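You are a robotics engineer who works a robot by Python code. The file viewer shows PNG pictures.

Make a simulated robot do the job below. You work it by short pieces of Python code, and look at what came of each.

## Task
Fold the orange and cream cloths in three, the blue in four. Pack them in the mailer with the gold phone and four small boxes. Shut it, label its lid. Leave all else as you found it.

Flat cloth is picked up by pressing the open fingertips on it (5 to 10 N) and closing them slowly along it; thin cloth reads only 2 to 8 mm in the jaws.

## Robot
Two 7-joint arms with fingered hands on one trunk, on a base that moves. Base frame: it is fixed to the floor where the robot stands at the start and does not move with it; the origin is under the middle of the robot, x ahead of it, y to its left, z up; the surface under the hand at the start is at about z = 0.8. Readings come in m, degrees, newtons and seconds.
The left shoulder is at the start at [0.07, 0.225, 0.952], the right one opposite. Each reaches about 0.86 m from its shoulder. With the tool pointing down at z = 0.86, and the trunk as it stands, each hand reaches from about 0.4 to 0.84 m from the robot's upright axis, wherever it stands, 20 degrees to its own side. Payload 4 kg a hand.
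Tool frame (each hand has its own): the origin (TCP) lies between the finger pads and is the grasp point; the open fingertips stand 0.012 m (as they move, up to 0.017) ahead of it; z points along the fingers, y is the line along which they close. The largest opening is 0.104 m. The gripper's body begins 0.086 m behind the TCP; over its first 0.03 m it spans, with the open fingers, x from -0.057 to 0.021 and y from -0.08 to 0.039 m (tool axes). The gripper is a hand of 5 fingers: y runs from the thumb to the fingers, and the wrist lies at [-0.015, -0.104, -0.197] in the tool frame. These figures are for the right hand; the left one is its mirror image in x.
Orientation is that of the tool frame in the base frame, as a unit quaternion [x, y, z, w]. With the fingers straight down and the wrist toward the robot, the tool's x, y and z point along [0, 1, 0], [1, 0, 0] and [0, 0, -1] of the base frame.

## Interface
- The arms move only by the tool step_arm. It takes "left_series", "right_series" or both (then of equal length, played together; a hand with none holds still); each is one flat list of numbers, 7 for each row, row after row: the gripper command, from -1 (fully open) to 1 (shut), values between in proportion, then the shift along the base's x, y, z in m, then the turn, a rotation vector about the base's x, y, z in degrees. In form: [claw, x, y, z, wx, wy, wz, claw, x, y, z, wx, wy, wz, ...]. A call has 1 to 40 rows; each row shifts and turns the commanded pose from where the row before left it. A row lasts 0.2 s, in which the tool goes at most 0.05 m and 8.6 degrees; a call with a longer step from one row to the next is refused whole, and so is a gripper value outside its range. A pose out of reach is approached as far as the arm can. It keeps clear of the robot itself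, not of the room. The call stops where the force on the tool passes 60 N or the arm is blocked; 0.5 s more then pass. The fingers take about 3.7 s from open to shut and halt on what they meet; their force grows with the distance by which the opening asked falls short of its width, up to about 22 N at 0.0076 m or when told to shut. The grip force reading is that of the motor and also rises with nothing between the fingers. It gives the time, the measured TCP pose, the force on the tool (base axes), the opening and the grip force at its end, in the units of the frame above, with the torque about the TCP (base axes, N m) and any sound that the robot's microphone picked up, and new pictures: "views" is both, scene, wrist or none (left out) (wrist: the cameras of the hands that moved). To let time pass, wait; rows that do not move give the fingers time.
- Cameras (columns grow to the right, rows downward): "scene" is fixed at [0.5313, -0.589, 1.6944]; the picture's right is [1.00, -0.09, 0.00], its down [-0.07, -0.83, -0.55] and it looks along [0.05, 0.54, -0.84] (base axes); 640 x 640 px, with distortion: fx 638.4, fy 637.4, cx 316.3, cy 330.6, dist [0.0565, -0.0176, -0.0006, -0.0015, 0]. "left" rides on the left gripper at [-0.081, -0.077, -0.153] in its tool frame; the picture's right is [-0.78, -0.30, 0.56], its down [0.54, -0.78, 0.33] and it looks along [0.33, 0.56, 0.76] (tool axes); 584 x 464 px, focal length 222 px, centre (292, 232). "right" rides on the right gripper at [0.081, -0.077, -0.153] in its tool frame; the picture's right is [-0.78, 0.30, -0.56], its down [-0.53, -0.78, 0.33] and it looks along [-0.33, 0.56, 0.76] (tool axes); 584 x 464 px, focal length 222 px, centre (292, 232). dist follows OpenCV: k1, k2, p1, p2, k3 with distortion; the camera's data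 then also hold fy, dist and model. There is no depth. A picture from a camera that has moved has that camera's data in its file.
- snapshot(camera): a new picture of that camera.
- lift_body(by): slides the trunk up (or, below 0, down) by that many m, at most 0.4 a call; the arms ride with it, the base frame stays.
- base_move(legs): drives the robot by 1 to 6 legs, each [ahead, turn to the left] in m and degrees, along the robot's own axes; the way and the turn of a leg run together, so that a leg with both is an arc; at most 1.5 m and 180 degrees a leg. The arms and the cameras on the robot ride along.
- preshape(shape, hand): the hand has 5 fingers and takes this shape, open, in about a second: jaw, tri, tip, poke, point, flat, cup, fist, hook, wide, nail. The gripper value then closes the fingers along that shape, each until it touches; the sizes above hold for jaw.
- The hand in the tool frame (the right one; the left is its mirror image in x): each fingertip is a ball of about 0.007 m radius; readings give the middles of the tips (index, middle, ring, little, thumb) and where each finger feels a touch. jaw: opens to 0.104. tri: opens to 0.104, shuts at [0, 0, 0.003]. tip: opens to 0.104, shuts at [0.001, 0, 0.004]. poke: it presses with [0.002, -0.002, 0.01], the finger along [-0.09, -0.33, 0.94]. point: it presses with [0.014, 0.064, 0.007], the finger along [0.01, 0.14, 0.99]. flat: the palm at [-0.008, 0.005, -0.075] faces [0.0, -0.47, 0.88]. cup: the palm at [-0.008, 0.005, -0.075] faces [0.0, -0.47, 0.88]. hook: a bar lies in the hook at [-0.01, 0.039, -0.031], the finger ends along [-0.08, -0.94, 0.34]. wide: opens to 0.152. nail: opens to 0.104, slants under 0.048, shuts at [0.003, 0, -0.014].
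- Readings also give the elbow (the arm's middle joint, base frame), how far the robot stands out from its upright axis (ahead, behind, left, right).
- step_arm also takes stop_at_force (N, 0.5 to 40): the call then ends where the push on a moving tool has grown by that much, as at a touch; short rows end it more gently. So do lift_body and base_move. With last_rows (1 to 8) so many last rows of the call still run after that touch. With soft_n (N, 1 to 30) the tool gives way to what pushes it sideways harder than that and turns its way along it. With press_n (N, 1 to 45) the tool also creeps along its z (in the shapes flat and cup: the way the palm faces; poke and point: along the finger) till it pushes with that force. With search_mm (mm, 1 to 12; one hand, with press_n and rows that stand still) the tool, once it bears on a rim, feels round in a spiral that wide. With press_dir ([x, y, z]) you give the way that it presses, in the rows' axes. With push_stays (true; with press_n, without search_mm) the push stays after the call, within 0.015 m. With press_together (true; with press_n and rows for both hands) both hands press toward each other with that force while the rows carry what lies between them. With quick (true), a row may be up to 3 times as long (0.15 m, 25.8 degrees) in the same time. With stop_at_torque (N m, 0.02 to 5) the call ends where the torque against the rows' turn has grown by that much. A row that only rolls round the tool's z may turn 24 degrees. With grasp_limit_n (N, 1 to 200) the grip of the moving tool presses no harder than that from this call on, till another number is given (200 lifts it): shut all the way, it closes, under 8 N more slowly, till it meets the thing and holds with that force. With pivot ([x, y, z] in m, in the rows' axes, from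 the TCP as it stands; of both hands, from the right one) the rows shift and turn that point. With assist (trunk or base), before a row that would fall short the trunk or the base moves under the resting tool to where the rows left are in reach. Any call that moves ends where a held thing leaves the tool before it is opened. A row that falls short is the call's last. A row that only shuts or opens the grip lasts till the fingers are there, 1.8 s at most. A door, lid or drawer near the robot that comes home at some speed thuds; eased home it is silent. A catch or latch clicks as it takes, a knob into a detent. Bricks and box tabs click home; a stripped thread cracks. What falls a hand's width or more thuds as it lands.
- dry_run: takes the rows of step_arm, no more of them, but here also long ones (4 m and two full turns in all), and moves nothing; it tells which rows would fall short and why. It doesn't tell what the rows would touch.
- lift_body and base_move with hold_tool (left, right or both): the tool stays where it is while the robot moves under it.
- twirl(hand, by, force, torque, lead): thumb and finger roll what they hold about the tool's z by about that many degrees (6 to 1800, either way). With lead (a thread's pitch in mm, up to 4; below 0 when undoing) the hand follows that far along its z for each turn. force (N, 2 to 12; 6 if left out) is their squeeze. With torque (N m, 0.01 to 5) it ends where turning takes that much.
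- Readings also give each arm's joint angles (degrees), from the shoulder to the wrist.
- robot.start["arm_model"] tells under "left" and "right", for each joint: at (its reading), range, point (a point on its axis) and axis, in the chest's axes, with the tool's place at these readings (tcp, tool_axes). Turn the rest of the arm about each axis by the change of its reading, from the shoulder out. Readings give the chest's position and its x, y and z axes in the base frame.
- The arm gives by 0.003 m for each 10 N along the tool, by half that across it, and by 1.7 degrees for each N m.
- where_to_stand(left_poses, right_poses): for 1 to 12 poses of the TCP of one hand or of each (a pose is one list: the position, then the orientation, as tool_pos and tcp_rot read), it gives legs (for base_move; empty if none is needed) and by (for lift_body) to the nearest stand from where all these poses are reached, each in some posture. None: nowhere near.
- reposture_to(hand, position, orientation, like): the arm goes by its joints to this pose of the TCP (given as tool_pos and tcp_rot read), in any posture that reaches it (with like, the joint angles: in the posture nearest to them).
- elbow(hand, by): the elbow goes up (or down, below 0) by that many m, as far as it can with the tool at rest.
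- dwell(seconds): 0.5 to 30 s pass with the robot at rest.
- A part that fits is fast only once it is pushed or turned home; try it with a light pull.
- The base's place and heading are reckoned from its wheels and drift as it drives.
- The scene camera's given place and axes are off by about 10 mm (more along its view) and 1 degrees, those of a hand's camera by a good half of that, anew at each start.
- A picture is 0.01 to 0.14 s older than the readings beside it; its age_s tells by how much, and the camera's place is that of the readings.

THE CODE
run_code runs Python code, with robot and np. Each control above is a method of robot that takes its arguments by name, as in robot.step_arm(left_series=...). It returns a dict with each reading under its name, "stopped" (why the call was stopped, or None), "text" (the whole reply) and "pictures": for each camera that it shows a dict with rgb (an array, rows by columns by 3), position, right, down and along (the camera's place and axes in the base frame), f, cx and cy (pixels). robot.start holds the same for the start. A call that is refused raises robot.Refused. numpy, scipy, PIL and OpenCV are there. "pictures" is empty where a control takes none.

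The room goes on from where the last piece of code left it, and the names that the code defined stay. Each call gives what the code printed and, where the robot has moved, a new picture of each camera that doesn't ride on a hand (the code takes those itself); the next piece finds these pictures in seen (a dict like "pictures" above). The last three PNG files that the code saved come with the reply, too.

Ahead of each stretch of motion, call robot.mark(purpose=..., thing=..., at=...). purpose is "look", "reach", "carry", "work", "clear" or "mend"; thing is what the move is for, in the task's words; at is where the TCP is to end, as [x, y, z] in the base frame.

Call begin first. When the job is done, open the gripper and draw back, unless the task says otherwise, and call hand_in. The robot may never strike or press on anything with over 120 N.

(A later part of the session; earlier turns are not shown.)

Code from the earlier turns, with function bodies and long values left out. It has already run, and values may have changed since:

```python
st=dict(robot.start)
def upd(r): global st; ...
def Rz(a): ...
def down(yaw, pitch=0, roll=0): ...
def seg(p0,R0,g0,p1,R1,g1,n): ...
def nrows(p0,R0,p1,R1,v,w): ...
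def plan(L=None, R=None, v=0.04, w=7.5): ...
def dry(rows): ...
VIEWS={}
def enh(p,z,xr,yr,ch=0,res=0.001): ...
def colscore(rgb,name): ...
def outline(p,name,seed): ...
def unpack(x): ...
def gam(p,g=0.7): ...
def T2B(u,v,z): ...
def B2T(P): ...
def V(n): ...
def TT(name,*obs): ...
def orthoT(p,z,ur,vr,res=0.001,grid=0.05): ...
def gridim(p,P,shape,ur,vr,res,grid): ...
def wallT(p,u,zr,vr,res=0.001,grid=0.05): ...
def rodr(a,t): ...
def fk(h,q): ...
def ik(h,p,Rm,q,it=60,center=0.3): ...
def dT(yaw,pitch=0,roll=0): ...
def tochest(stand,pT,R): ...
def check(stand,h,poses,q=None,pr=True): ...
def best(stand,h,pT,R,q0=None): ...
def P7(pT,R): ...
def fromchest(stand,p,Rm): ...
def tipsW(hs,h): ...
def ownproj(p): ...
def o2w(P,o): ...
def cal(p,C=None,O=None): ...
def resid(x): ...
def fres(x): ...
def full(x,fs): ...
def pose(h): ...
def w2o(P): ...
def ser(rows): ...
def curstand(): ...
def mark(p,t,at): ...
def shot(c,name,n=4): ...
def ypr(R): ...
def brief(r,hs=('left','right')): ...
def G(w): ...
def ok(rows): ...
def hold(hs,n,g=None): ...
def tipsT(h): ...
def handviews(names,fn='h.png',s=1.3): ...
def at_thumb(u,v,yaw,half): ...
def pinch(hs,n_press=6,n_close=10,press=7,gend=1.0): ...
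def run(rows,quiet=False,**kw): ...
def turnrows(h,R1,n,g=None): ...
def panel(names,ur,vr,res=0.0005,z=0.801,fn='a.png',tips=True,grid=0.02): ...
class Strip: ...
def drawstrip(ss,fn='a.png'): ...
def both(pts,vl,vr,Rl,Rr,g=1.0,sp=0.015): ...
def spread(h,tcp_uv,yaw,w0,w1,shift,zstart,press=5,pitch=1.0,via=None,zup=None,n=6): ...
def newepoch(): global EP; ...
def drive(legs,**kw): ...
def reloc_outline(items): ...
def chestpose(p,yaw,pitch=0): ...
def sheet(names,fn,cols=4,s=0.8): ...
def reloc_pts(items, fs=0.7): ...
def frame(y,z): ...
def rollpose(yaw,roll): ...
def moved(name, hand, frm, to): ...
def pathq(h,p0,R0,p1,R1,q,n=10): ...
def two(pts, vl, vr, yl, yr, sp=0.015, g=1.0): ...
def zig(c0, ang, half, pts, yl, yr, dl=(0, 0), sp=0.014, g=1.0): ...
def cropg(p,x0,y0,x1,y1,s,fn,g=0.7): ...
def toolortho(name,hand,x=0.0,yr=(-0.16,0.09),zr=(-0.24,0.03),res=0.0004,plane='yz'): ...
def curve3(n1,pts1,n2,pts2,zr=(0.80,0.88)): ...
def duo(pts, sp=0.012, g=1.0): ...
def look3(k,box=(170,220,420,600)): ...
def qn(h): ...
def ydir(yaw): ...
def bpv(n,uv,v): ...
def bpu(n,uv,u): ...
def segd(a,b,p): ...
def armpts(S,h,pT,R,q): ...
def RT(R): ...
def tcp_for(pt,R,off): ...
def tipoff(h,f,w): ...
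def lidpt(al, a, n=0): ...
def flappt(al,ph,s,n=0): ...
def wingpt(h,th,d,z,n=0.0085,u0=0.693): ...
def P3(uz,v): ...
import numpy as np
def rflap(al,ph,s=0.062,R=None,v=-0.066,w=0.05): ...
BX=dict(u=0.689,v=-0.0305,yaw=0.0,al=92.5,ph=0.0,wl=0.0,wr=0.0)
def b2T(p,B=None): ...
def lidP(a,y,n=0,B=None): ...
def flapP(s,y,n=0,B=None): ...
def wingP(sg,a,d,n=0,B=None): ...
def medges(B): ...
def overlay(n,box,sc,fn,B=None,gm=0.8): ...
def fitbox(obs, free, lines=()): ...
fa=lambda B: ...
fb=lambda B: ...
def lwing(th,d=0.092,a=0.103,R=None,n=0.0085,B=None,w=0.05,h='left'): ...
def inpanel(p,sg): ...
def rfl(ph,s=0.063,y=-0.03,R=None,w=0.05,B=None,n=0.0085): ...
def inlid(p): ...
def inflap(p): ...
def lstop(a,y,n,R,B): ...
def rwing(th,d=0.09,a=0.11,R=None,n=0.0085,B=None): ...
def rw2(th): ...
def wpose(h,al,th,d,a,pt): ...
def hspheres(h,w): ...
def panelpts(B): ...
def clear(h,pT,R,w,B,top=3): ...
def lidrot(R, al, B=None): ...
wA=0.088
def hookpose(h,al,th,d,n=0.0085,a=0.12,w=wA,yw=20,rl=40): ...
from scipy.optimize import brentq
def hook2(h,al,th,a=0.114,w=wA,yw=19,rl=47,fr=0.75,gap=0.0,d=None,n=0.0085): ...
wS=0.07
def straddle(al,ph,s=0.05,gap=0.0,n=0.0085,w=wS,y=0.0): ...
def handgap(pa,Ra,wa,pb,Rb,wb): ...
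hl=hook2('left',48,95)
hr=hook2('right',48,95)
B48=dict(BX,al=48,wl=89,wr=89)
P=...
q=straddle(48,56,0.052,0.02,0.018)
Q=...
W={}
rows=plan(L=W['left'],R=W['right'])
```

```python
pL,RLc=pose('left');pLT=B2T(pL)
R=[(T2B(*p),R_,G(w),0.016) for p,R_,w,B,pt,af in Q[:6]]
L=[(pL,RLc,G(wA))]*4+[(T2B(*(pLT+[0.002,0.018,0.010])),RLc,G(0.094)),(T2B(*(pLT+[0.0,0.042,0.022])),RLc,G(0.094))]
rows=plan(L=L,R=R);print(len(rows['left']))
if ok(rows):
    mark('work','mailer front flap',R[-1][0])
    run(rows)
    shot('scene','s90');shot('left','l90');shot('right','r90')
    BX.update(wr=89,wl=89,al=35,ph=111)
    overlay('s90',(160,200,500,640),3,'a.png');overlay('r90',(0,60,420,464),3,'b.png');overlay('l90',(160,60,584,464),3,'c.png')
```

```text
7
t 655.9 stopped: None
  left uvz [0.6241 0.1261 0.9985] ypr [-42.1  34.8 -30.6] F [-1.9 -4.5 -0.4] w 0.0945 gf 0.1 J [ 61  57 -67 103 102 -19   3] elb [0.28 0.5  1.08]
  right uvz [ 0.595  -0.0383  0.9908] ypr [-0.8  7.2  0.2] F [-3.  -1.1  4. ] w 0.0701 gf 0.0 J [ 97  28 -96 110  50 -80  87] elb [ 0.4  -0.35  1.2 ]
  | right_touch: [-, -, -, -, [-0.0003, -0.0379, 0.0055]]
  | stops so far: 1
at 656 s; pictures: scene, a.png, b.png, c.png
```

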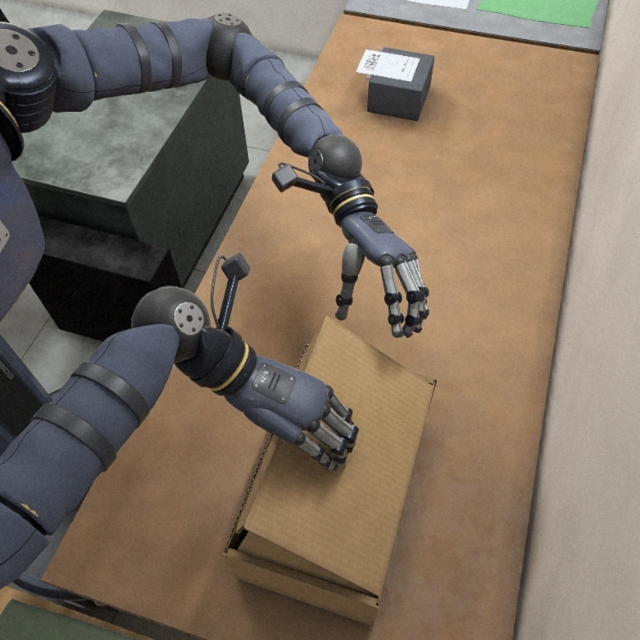

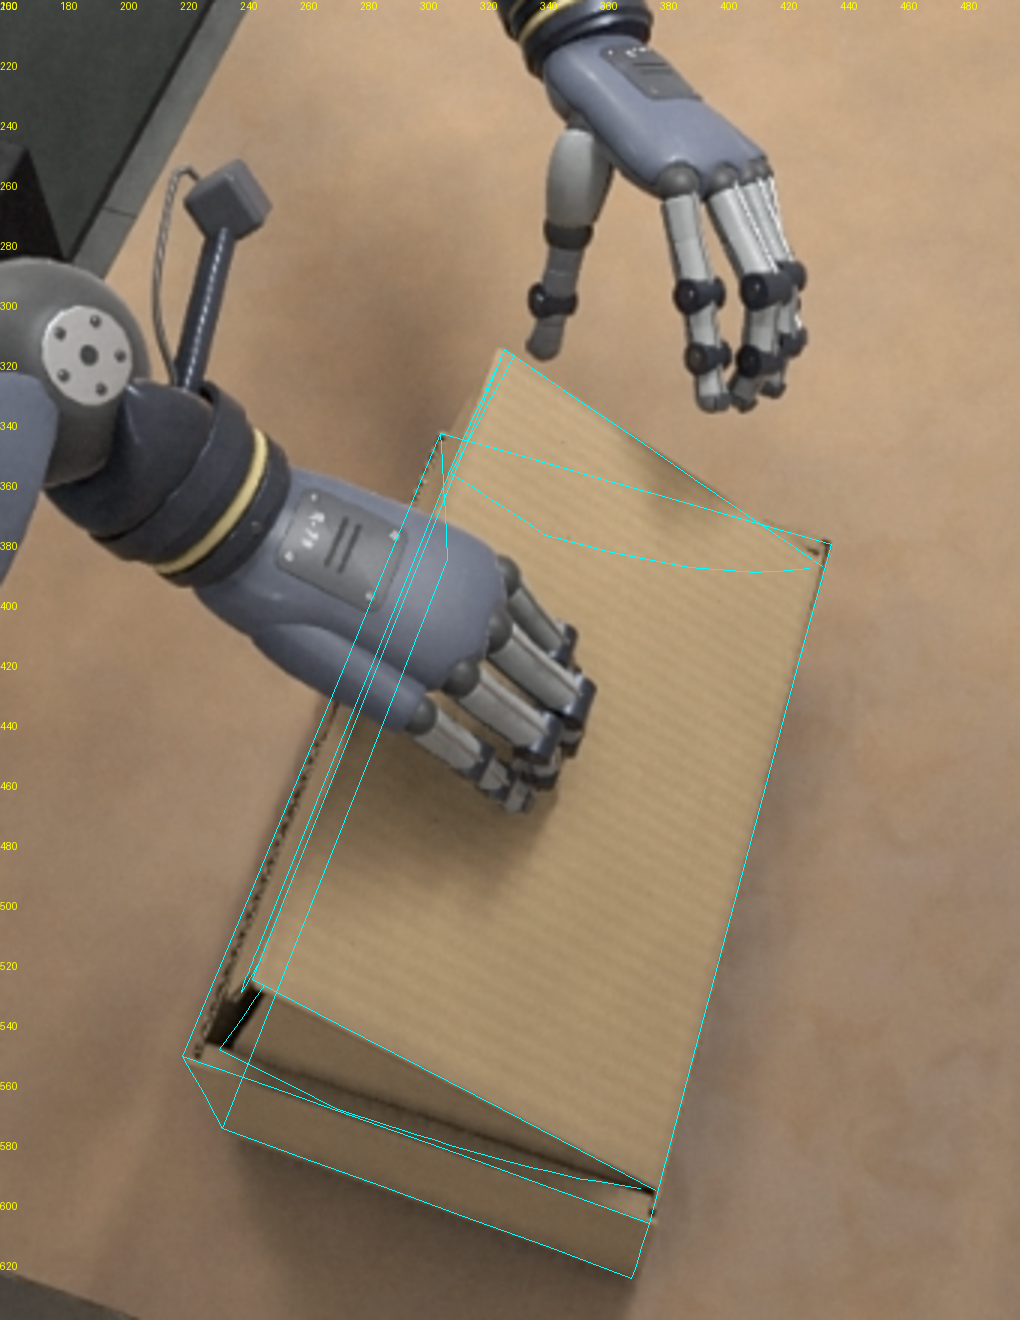

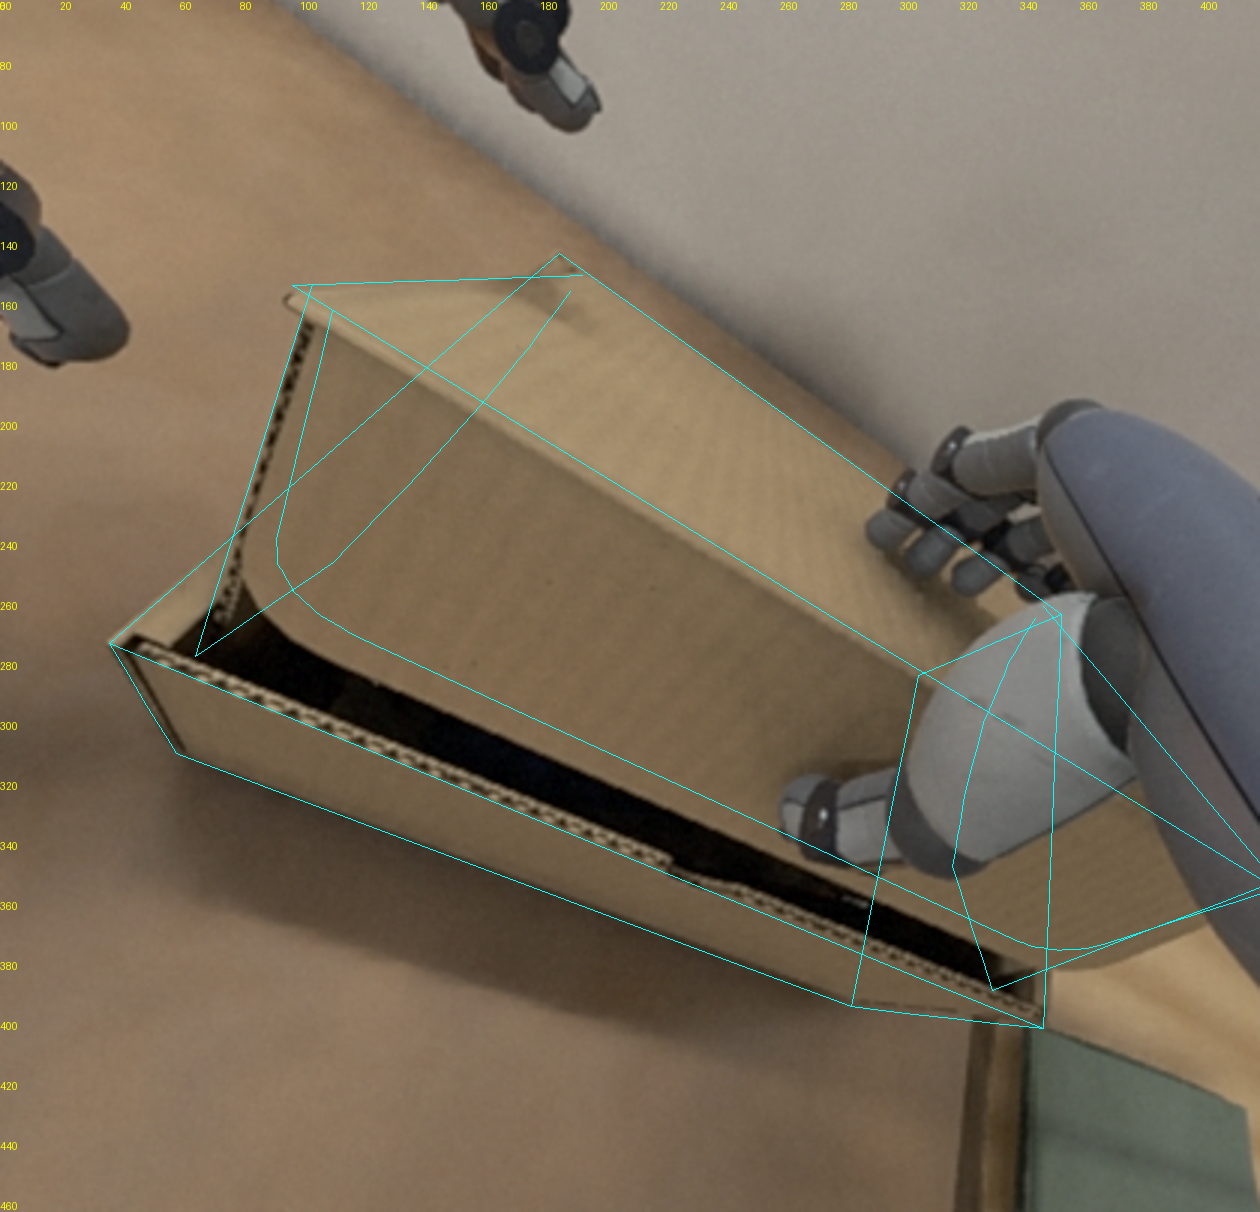

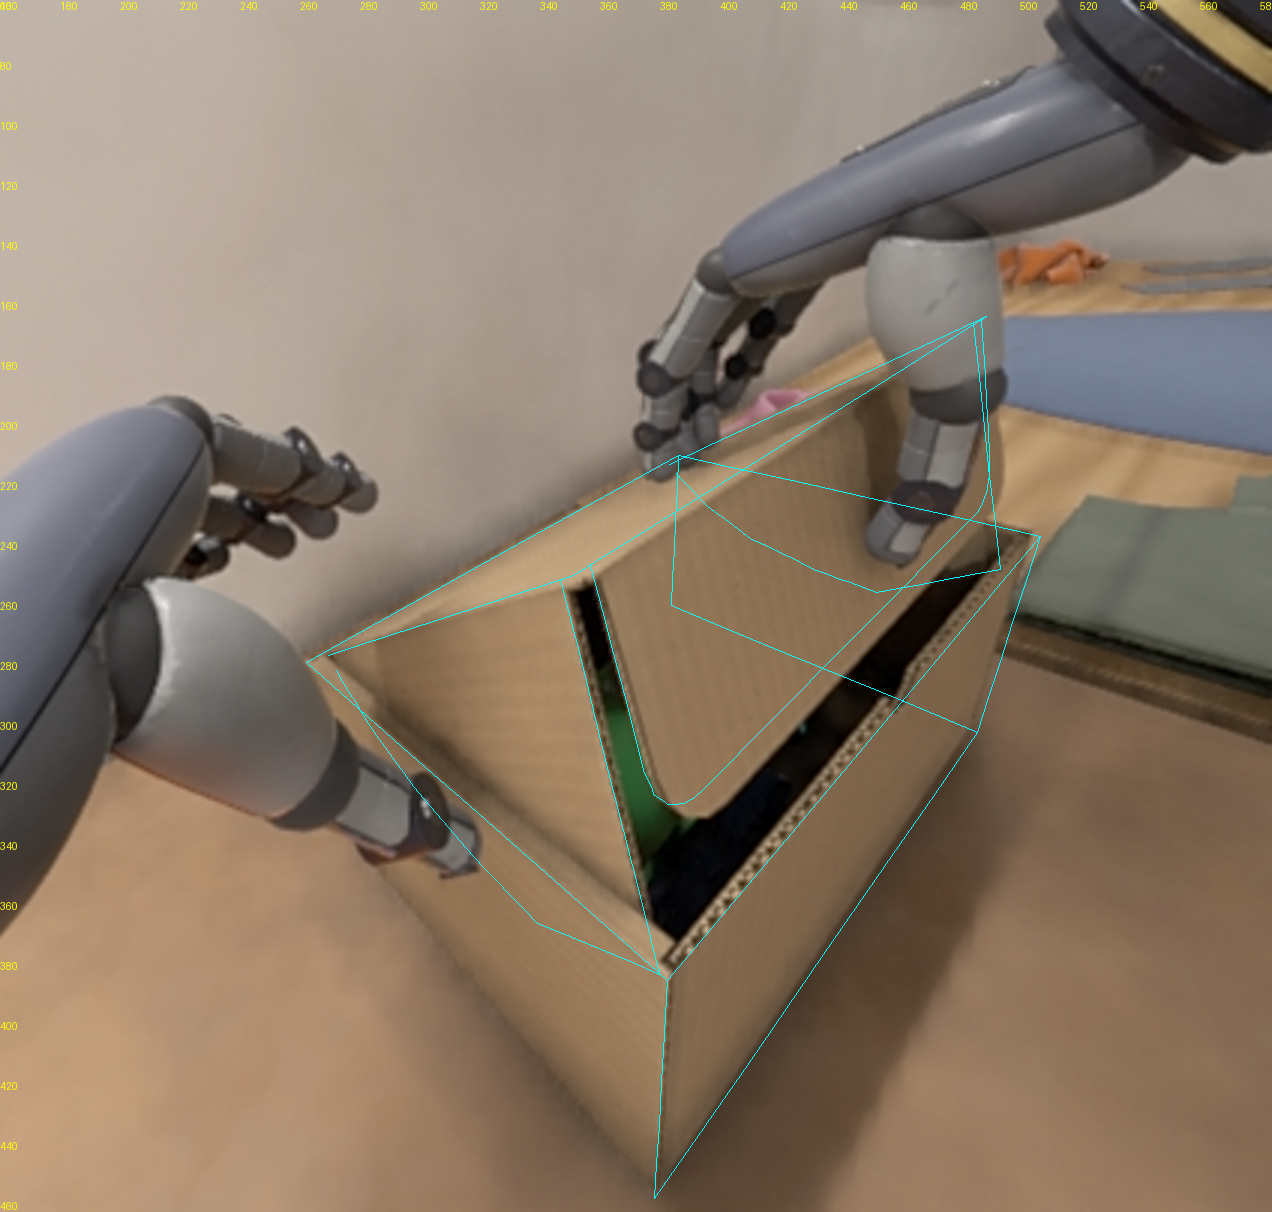

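```python
fitbox([('s90','FL',(305.5,342.5)),('s90','FR',(221.5,552)),('s90','FRb',(236,577)),('s90','BL',(435,379)),('s90','BR',(376,606.5)),('s90','cL',(324,314)),('r90','FL',(42,269.5)),('r90','FLb',(61,309)),('r90','cL',(92,158)),('l90','FL',(378.5,380)),('l90','FR',(502,235)),('l90','cL',(346,254)),('l90','FLb',(374,455))],['u','v','yaw','al','ph'],
 [('r90',fa,fb,(120,284.5)),('r90',fa,fb,(240,339)),('l90',fa,fb,(410,317)),('l90',fa,fb,(460,260))])
print('tip',flapP(0.081,0,0)-b2T([0,0,0.925]))
print(np.array([inflap(t) for t in tipsT('right')]).round(4)[4]);print(np.array([inlid(t) for t in tipsT('right')]).round(4))
overlay('r90',(0,120,420,420),3,'b.png');overlay('l90',(300,140,540,464),4,'c.png')
```

```text
{'u': 0.7256, 'v': -0.0395, 'yaw': -0.6341, 'al': 33.8396, 'ph': 104.4259, 'wl': 89.0, 'wr': 89.0} res [ 2.9  1.8  1.6  0.2  0.1 -0.7  3.7  2.2  3.   1.4  4.4  3.2 -2.4  0.6 -0.5 -1.   5.5 -0.4 -0.1  3.8  1.2  2.6  3.7  0.8  1.1  1.1  0.5  1.8 -1.2 -3.6]
tip [-0.1781  0.002   0.022 ]
[0.0457 0.0003 0.0071]
[[ 0.1126  0.0061  0.0085]
 [ 0.1125 -0.0117  0.0092]
 [ 0.1147 -0.0272  0.0124]
 [ 0.1214 -0.0422  0.0229]
 [ 0.1775  0.0003 -0.046 ]]
at 656 s; pictures: b.png, c.png
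```

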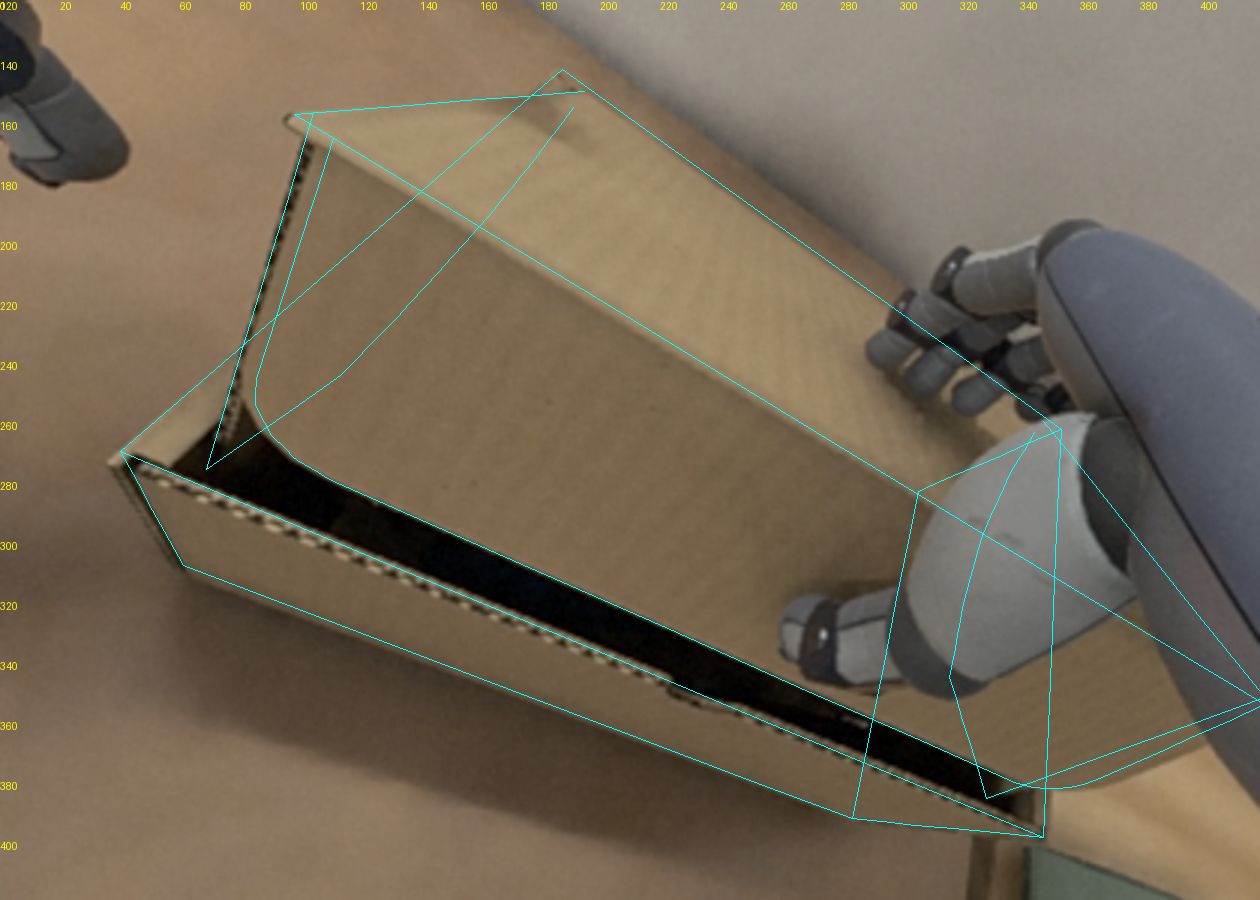

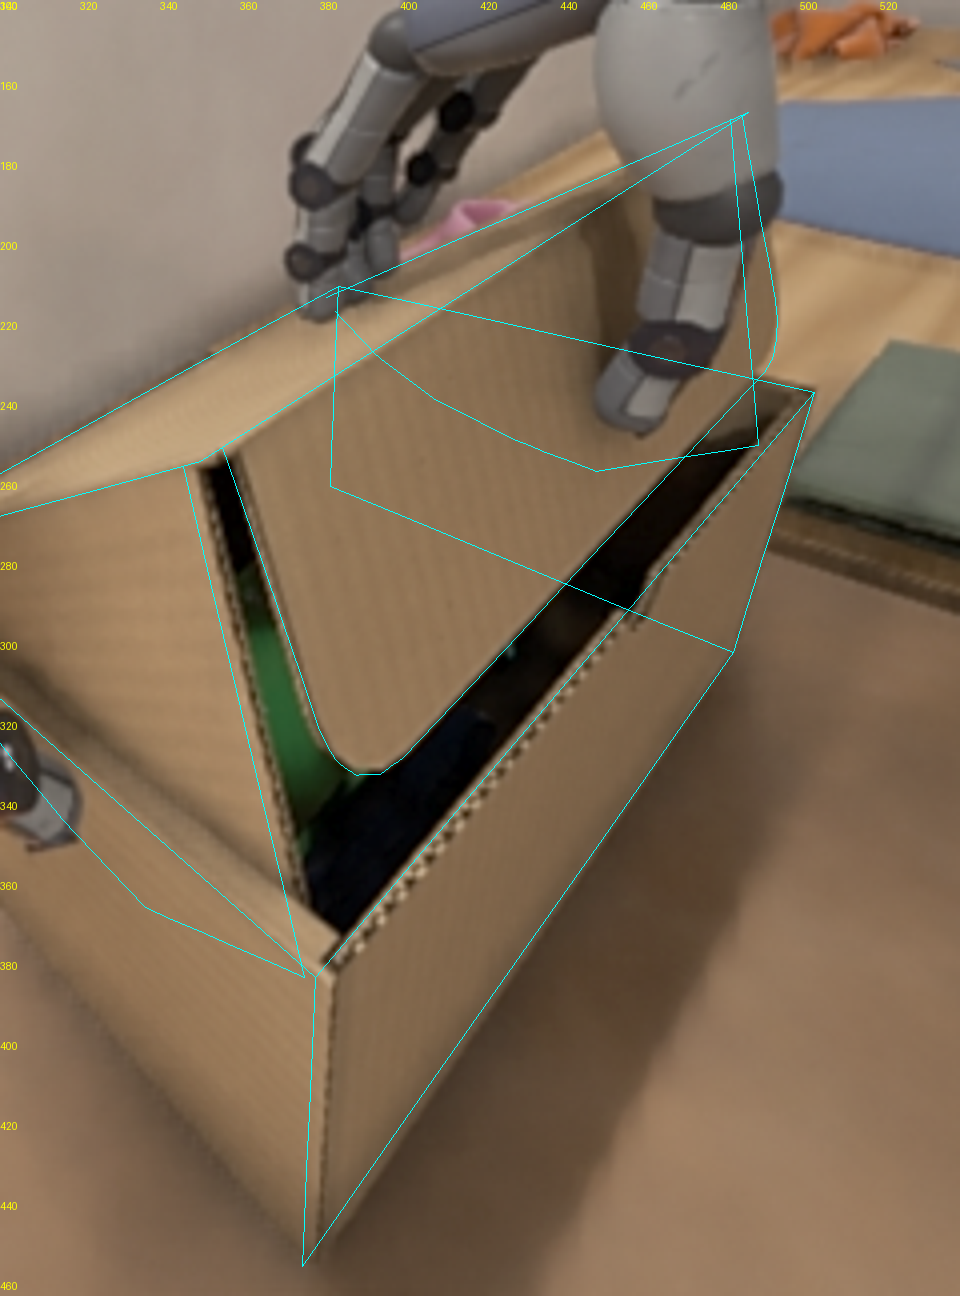

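```python
BX.update(u=0.725)
Q2=[straddle(al,ph,0.0455,-0.0018,0.007) for al,ph in((32.5,108),(29.5,111),(26,111),(22,109))]
for p,R_,w,B,pt,af in Q2: print(p.round(4),round(pt,1),round(af,3),clear('right',p,R_,w,B,3),(flapP(0.081,0,0,B)-b2T([0,0,0.925])).round(4))
rows=plan(R=[(T2B(*p),R_,G(w),0.009) for p,R_,w,B,pt,af in Q2]);print(len(rows['right']))
if ok(rows):
    mark('work','mailer front flap',T2B(*Q2[-1][0]))
    run(rows,stop_at_force=14)
    shot('scene','s91');shot('left','l91');shot('right','r91')
    BX.update(al=22,ph=109)
    overlay('s91',(160,280,500,640),3,'a.png');overlay('r91',(0,120,420,420),3,'b.png');overlay('l91',(300,140,540,464),4,'c.png')
```

```text
[ 0.5958 -0.0381  0.985 ] 6.0 0.107 lid/m0 -2 flap/t0 -1 box/t0 47 [-0.1738  0.0019  0.0164]
[ 0.595  -0.0381  0.9771] 8.6 0.105 lid/m0 -2 flap/t0 -1 box/t0 38 [-0.1704  0.0019  0.0065]
[ 0.5919 -0.038   0.969 ] 12.1 0.105 lid/m0 -2 flap/t0 -1 box/t0 27 [-0.1706  0.0019 -0.0039]
[ 0.5873 -0.038   0.9601] 16.4 0.107 lid/m0 -2 flap/t0 -1 box/t0 14 [-0.173   0.0019 -0.0157]
5
t 658.1 stopped: None
  right uvz [ 0.5879 -0.0381  0.9603] ypr [-0.7 16.8 -0.2] F [-3.2 -1.2  4.6] w 0.0708 gf 1.6 J [  93   28 -102  116   33  -82   98] elb [ 0.4  -0.35  1.18]
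  | right_touch: [[0.0059, 0.0379, 0.008], [-0.0135, 0.0421, 0.0104], [-0.0287, 0.0344, 0.0049], -, [0.0002, -0.0415, 0.0049]]
  | stops so far: 1
at 658 s; pictures: scene, a.png, b.png, c.png
```

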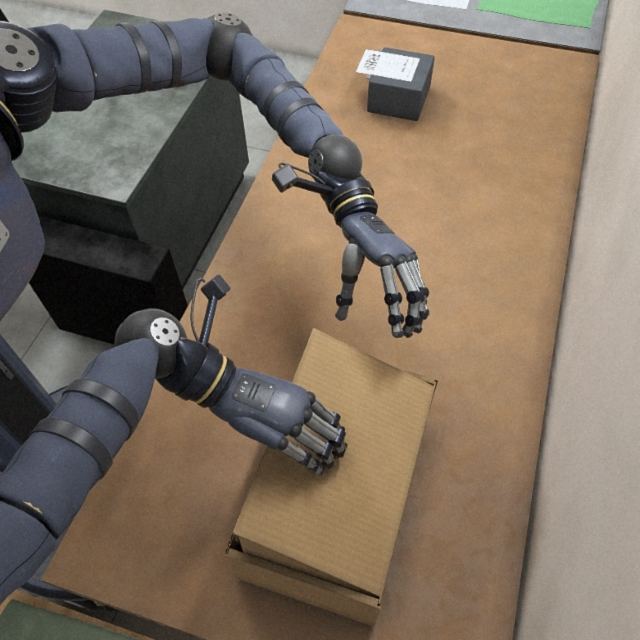

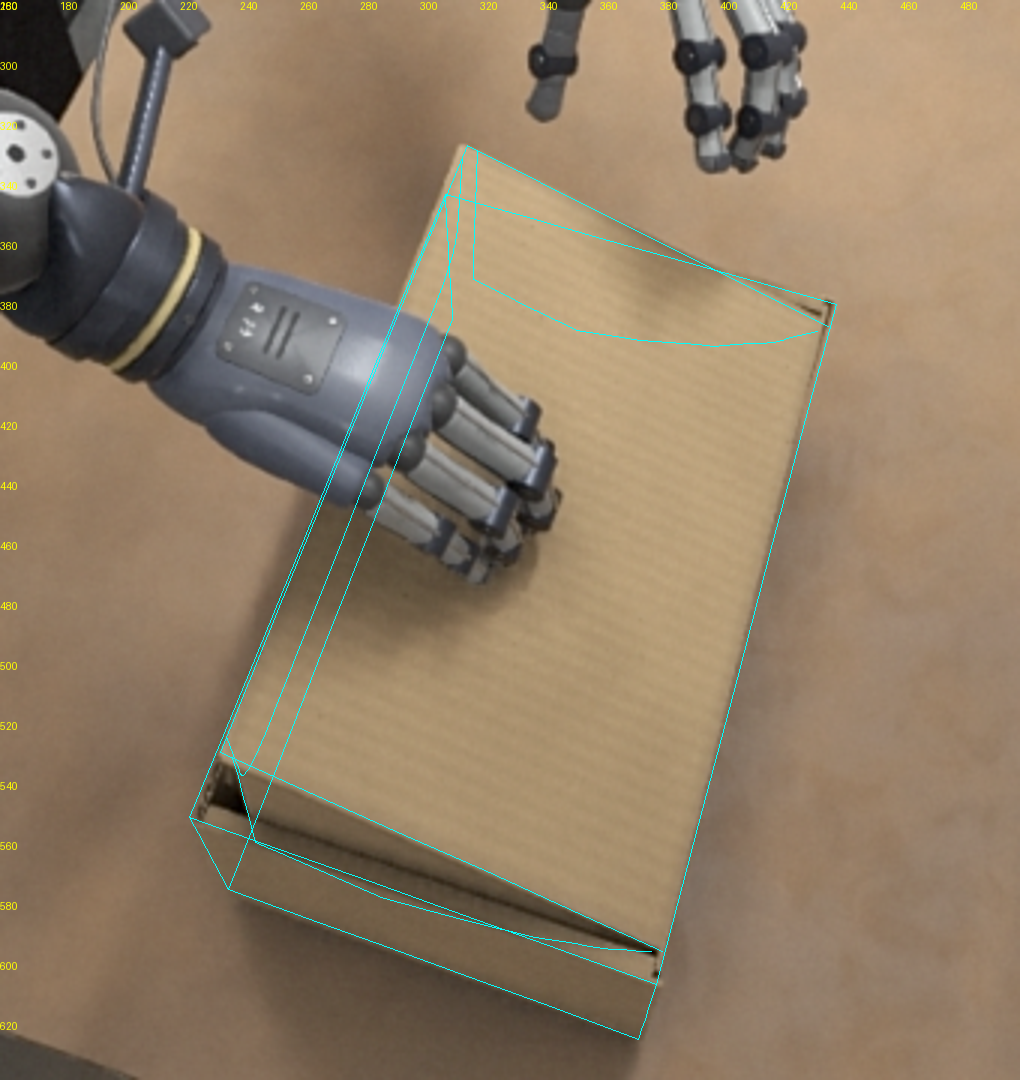

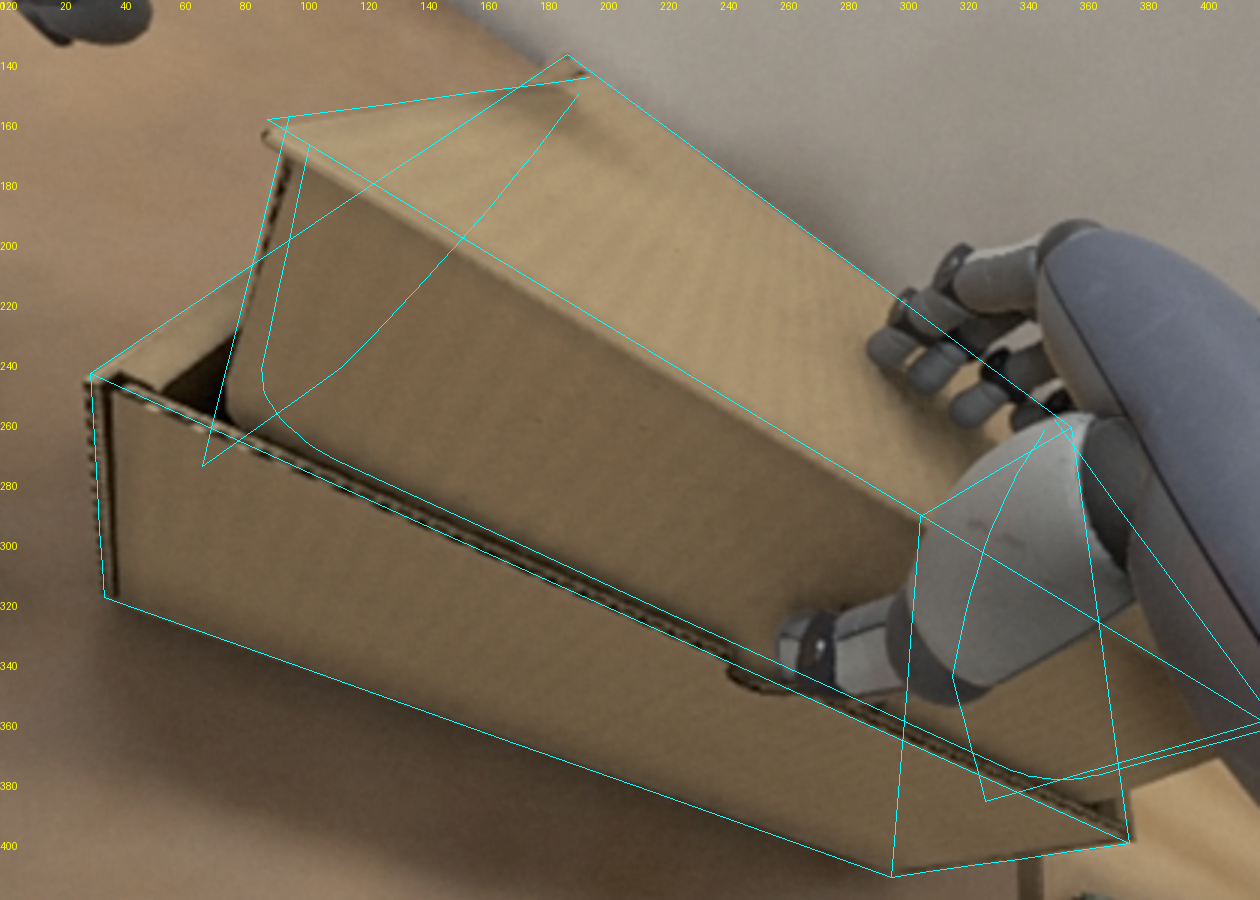

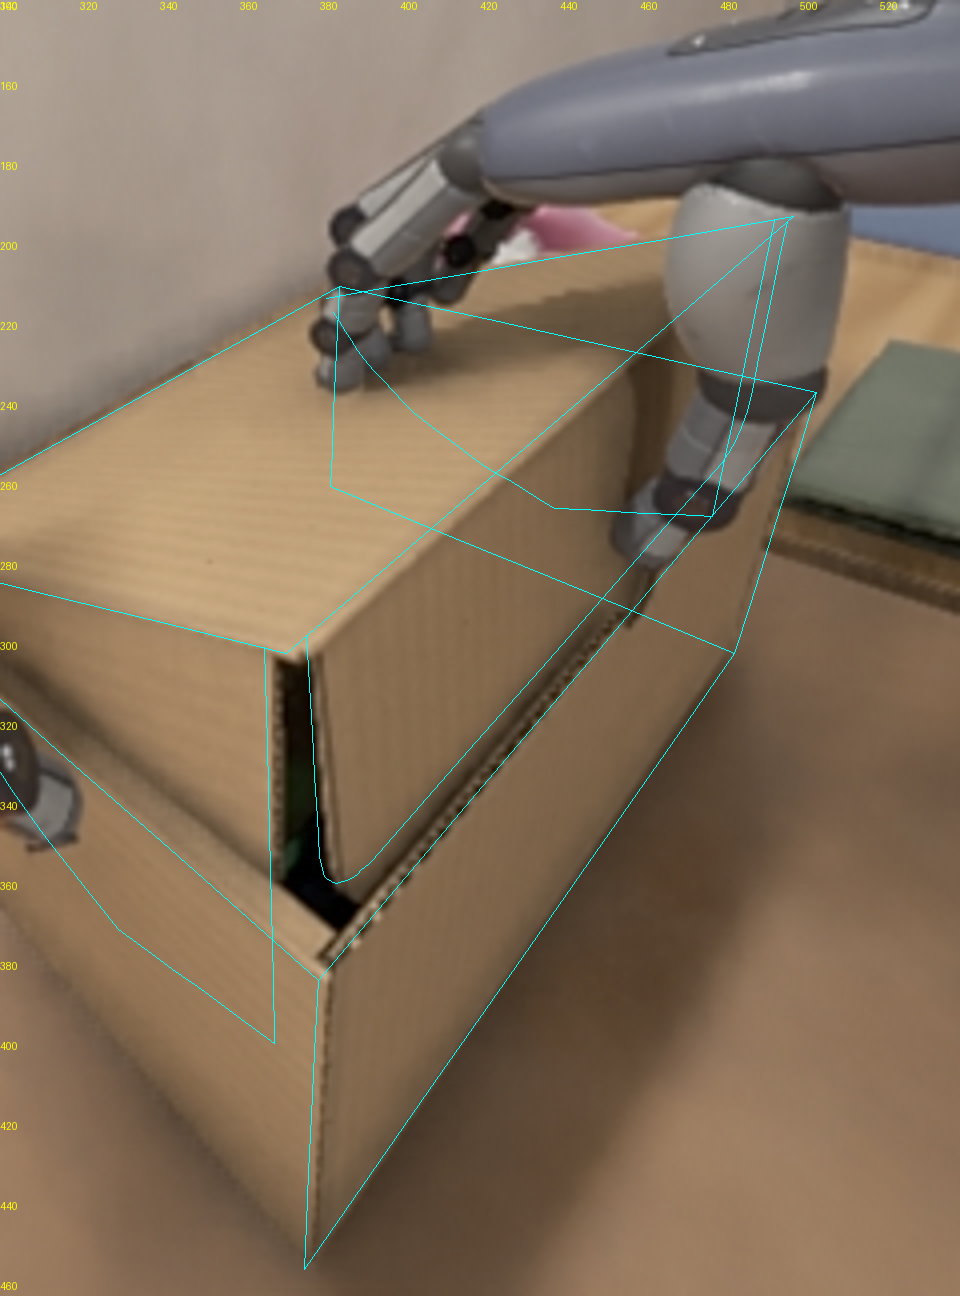

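```python
def onlid(al,a,pt,w,n=0.0068,y=-0.011,ph=None):
    B=dict(BX,al=al,ph=90+al*0.62 if ph is None else ph);R=dT(BX['yaw'],pt);return tcp_for(lidP(a,y,n,B),R,tipoff('right','m',w)),R,w,B
Q3=[onlid(20,0.109,12,0.074),onlid(16,0.110,7,0.078),onlid(11,0.111,3,0.08),onlid(6,0.111,0.5,0.08),onlid(2.5,0.111,-1,0.08),onlid(0,0.111,-1,0.08)]
print(B2T(pose('right')[0]))
for p,R_,w,B in Q3: print(p.round(4),clear('right',p,R_,w,B,3))
rows=plan(R=[(T2B(*p),R_,G(w),0.011) for p,R_,w,B in Q3]);print(len(rows['right']))
if ok(rows):
    mark('work','mailer lid',T2B(*Q3[-1][0]))
    run(rows,stop_at_force=14)
    shot('scene','s92');shot('left','l92');shot('right','r92')
    BX.update(al=0,ph=90)
    overlay('s92',(160,280,500,640),3,'a.png');overlay('r92',(0,120,420,420),3,'b.png');overlay('l92',(240,140,540,464),4,'c.png')
    print([l for l in st.get('text','').split('\n') if 'sound' in l.lower()] , {k:v for k,v in st.items() if 'sound' in k})
```

```text
[ 0.5879 -0.0381  0.9603]
[ 0.581  -0.0379  0.9604] lid/m0 -2 flap/t0 3 box/t0 17
[ 0.575  -0.0379  0.9572] lid/m0 -2 flap/t0 10 box/t0 20
[ 0.5702 -0.0378  0.9514] lid/m0 -2 flap/t0 15 box/t0 21
[ 0.5683 -0.0378  0.944 ] lid/m0 -2 flap/t0 15 box/t0 19
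[ 0.5675 -0.0378  0.9385] lid/m0 -2 flap/t0 16 box/t0 17
[ 0.5671 -0.0378  0.9336] lid/m0 -2 box/t0 15 flap/t0 17
6
t 660.3 stopped: None
  right uvz [ 0.5684 -0.0378  0.9345] ypr [-0.7 -0.8  0. ] F [ 0.5 -1.6  5.4] w 0.0778 gf 0.0 J [ 93  28 -99 110  54 -79  88] elb [ 0.4  -0.35  1.18]
  | right_touch: [-, [-0.0087, 0.0469, 0.0126], -, -, -]
  | stops so far: 1
[] {}
at 660 s; pictures: scene, a.png, b.png, c.png
```

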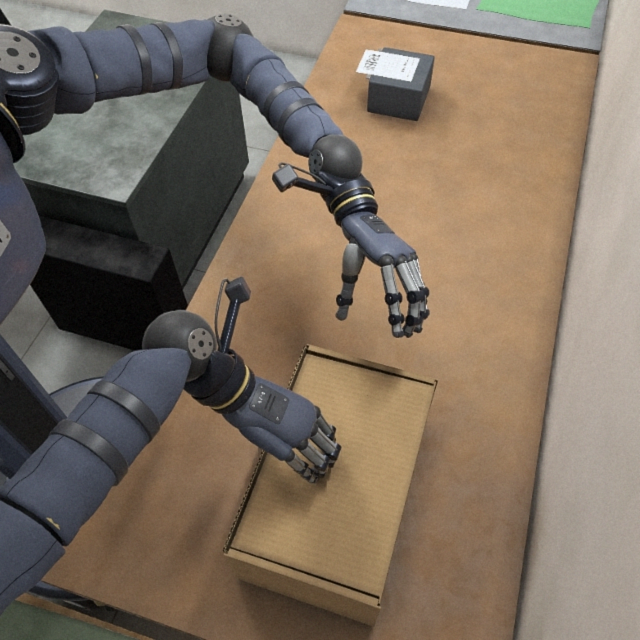

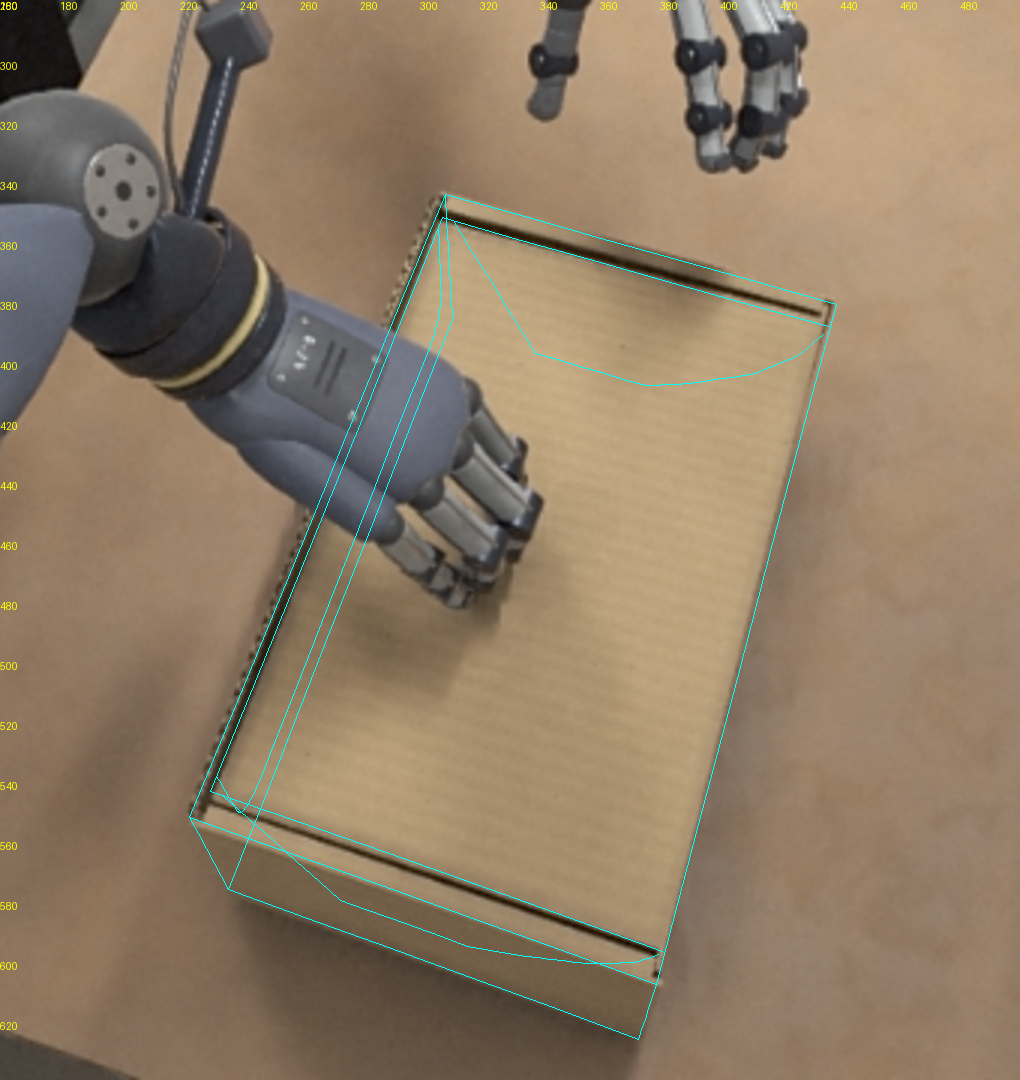

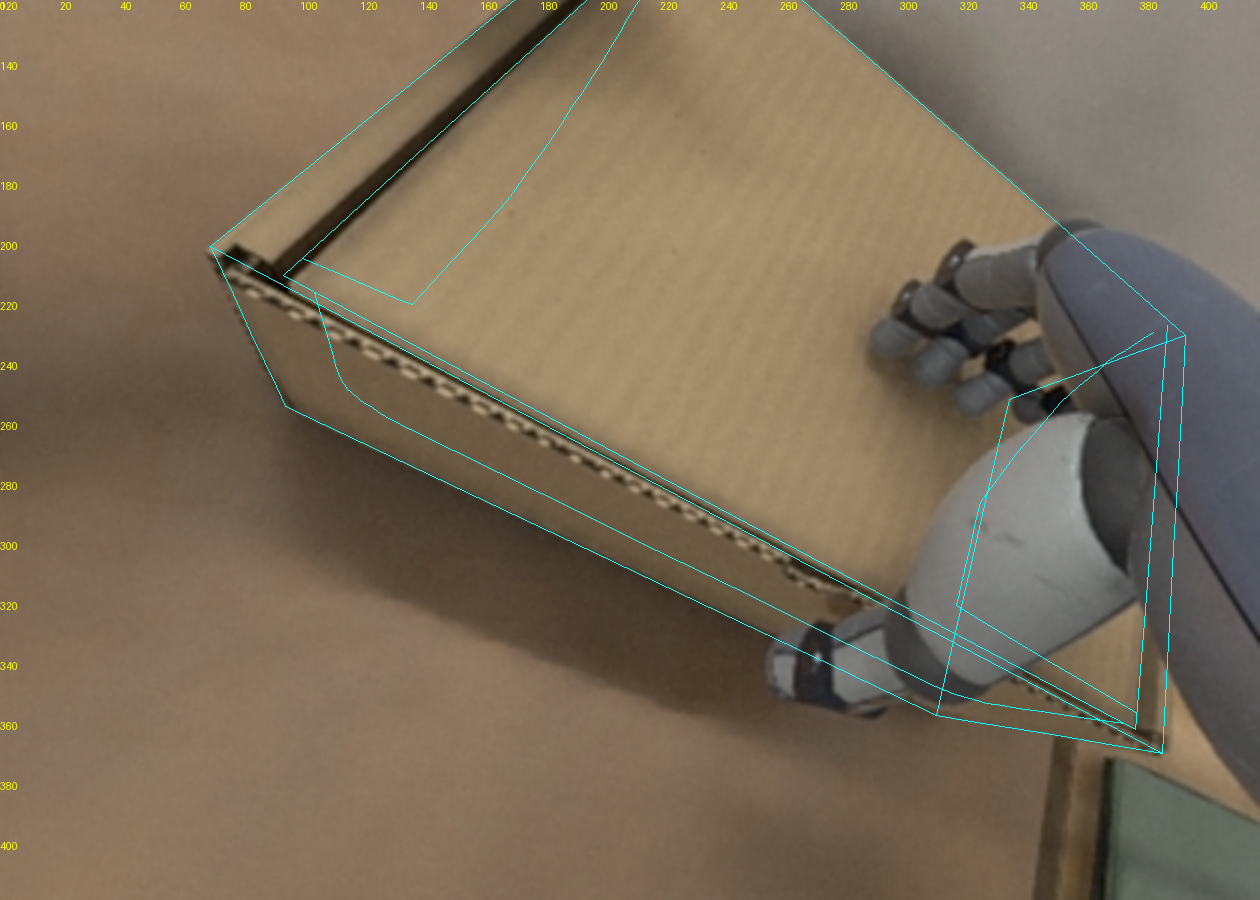

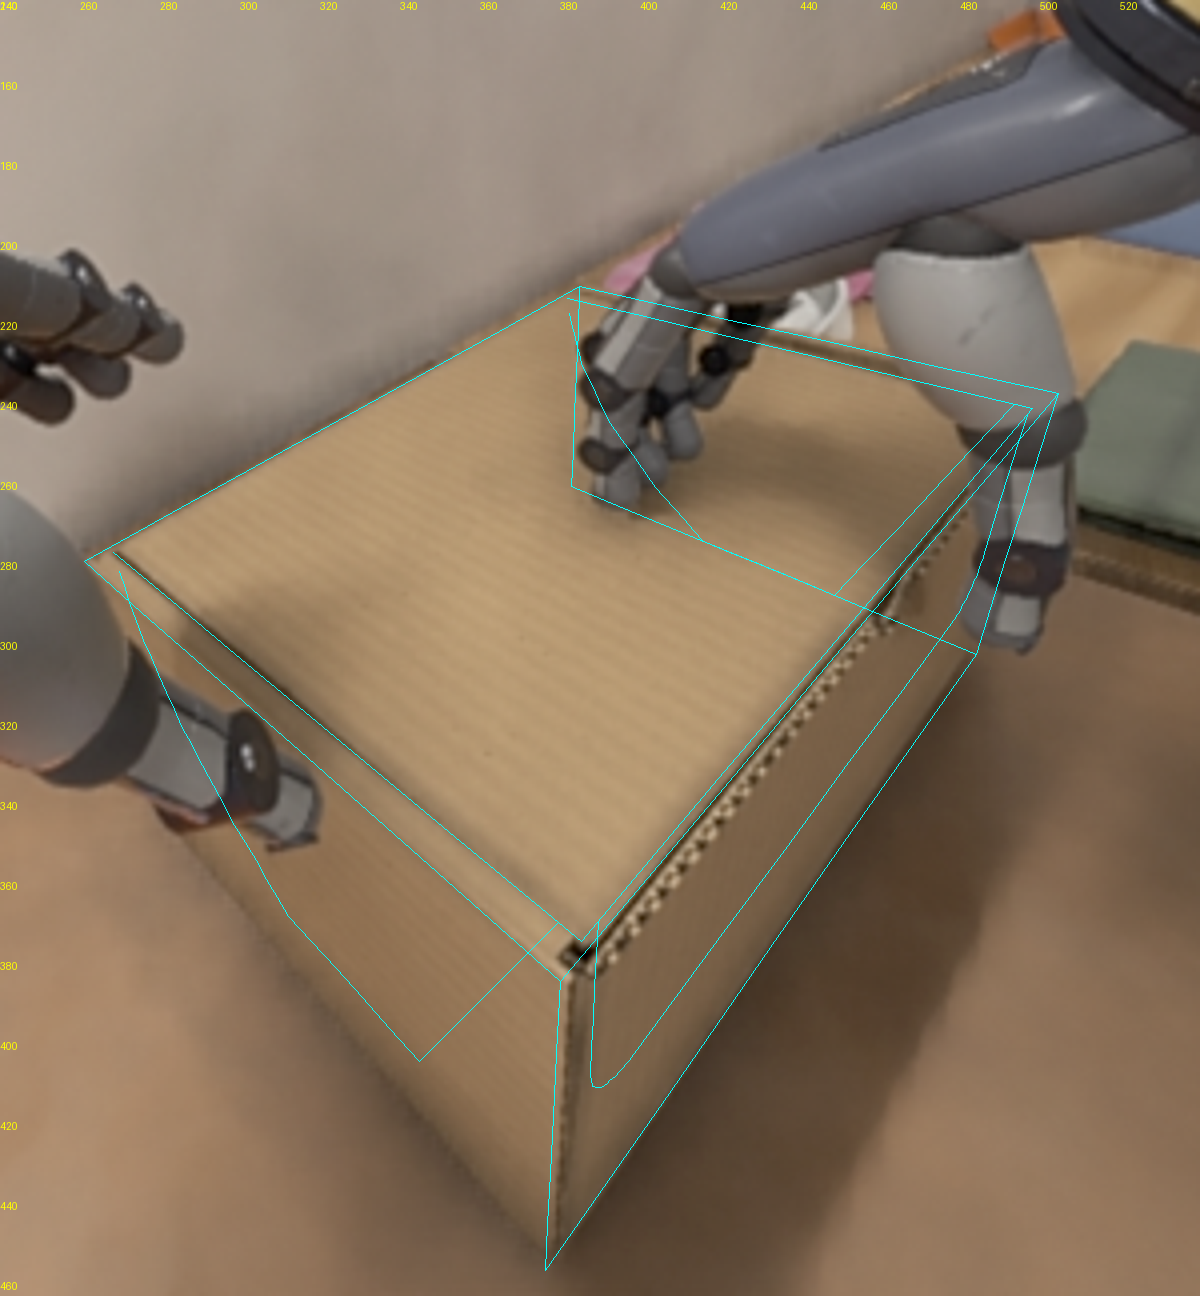

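```python
print([k for k in VIEWS if k.startswith('s')][:8])
k0=[k for k in VIEWS if k.startswith('s')][0]
overlay(k0,(160,280,500,640),3,'a.png')
cropg(VIEWS['s92'],340,30,450,130,9,'b.png',0.8)
print([(k,VIEWS[k]['ep']) for k in VIEWS if k[0] in 'lr'][:14])
cropg(VIEWS['r88'],0,130,60,230,10,'c.png',0.8)
```

```text
['s0', 's1', 's2', 's3', 's4', 's5', 's6', 's7']
[('l26', 7), ('r26', 7), ('l27', 7), ('r27', 7), ('l28', 7), ('r28', 7), ('l29', 7), ('r29', 7), ('l30', 7), ('r30', 7), ('l31', 7), ('r31', 7), ('l32', 7), ('r32', 7)]
at 660 s; pictures: a.png, b.png, c.png
```

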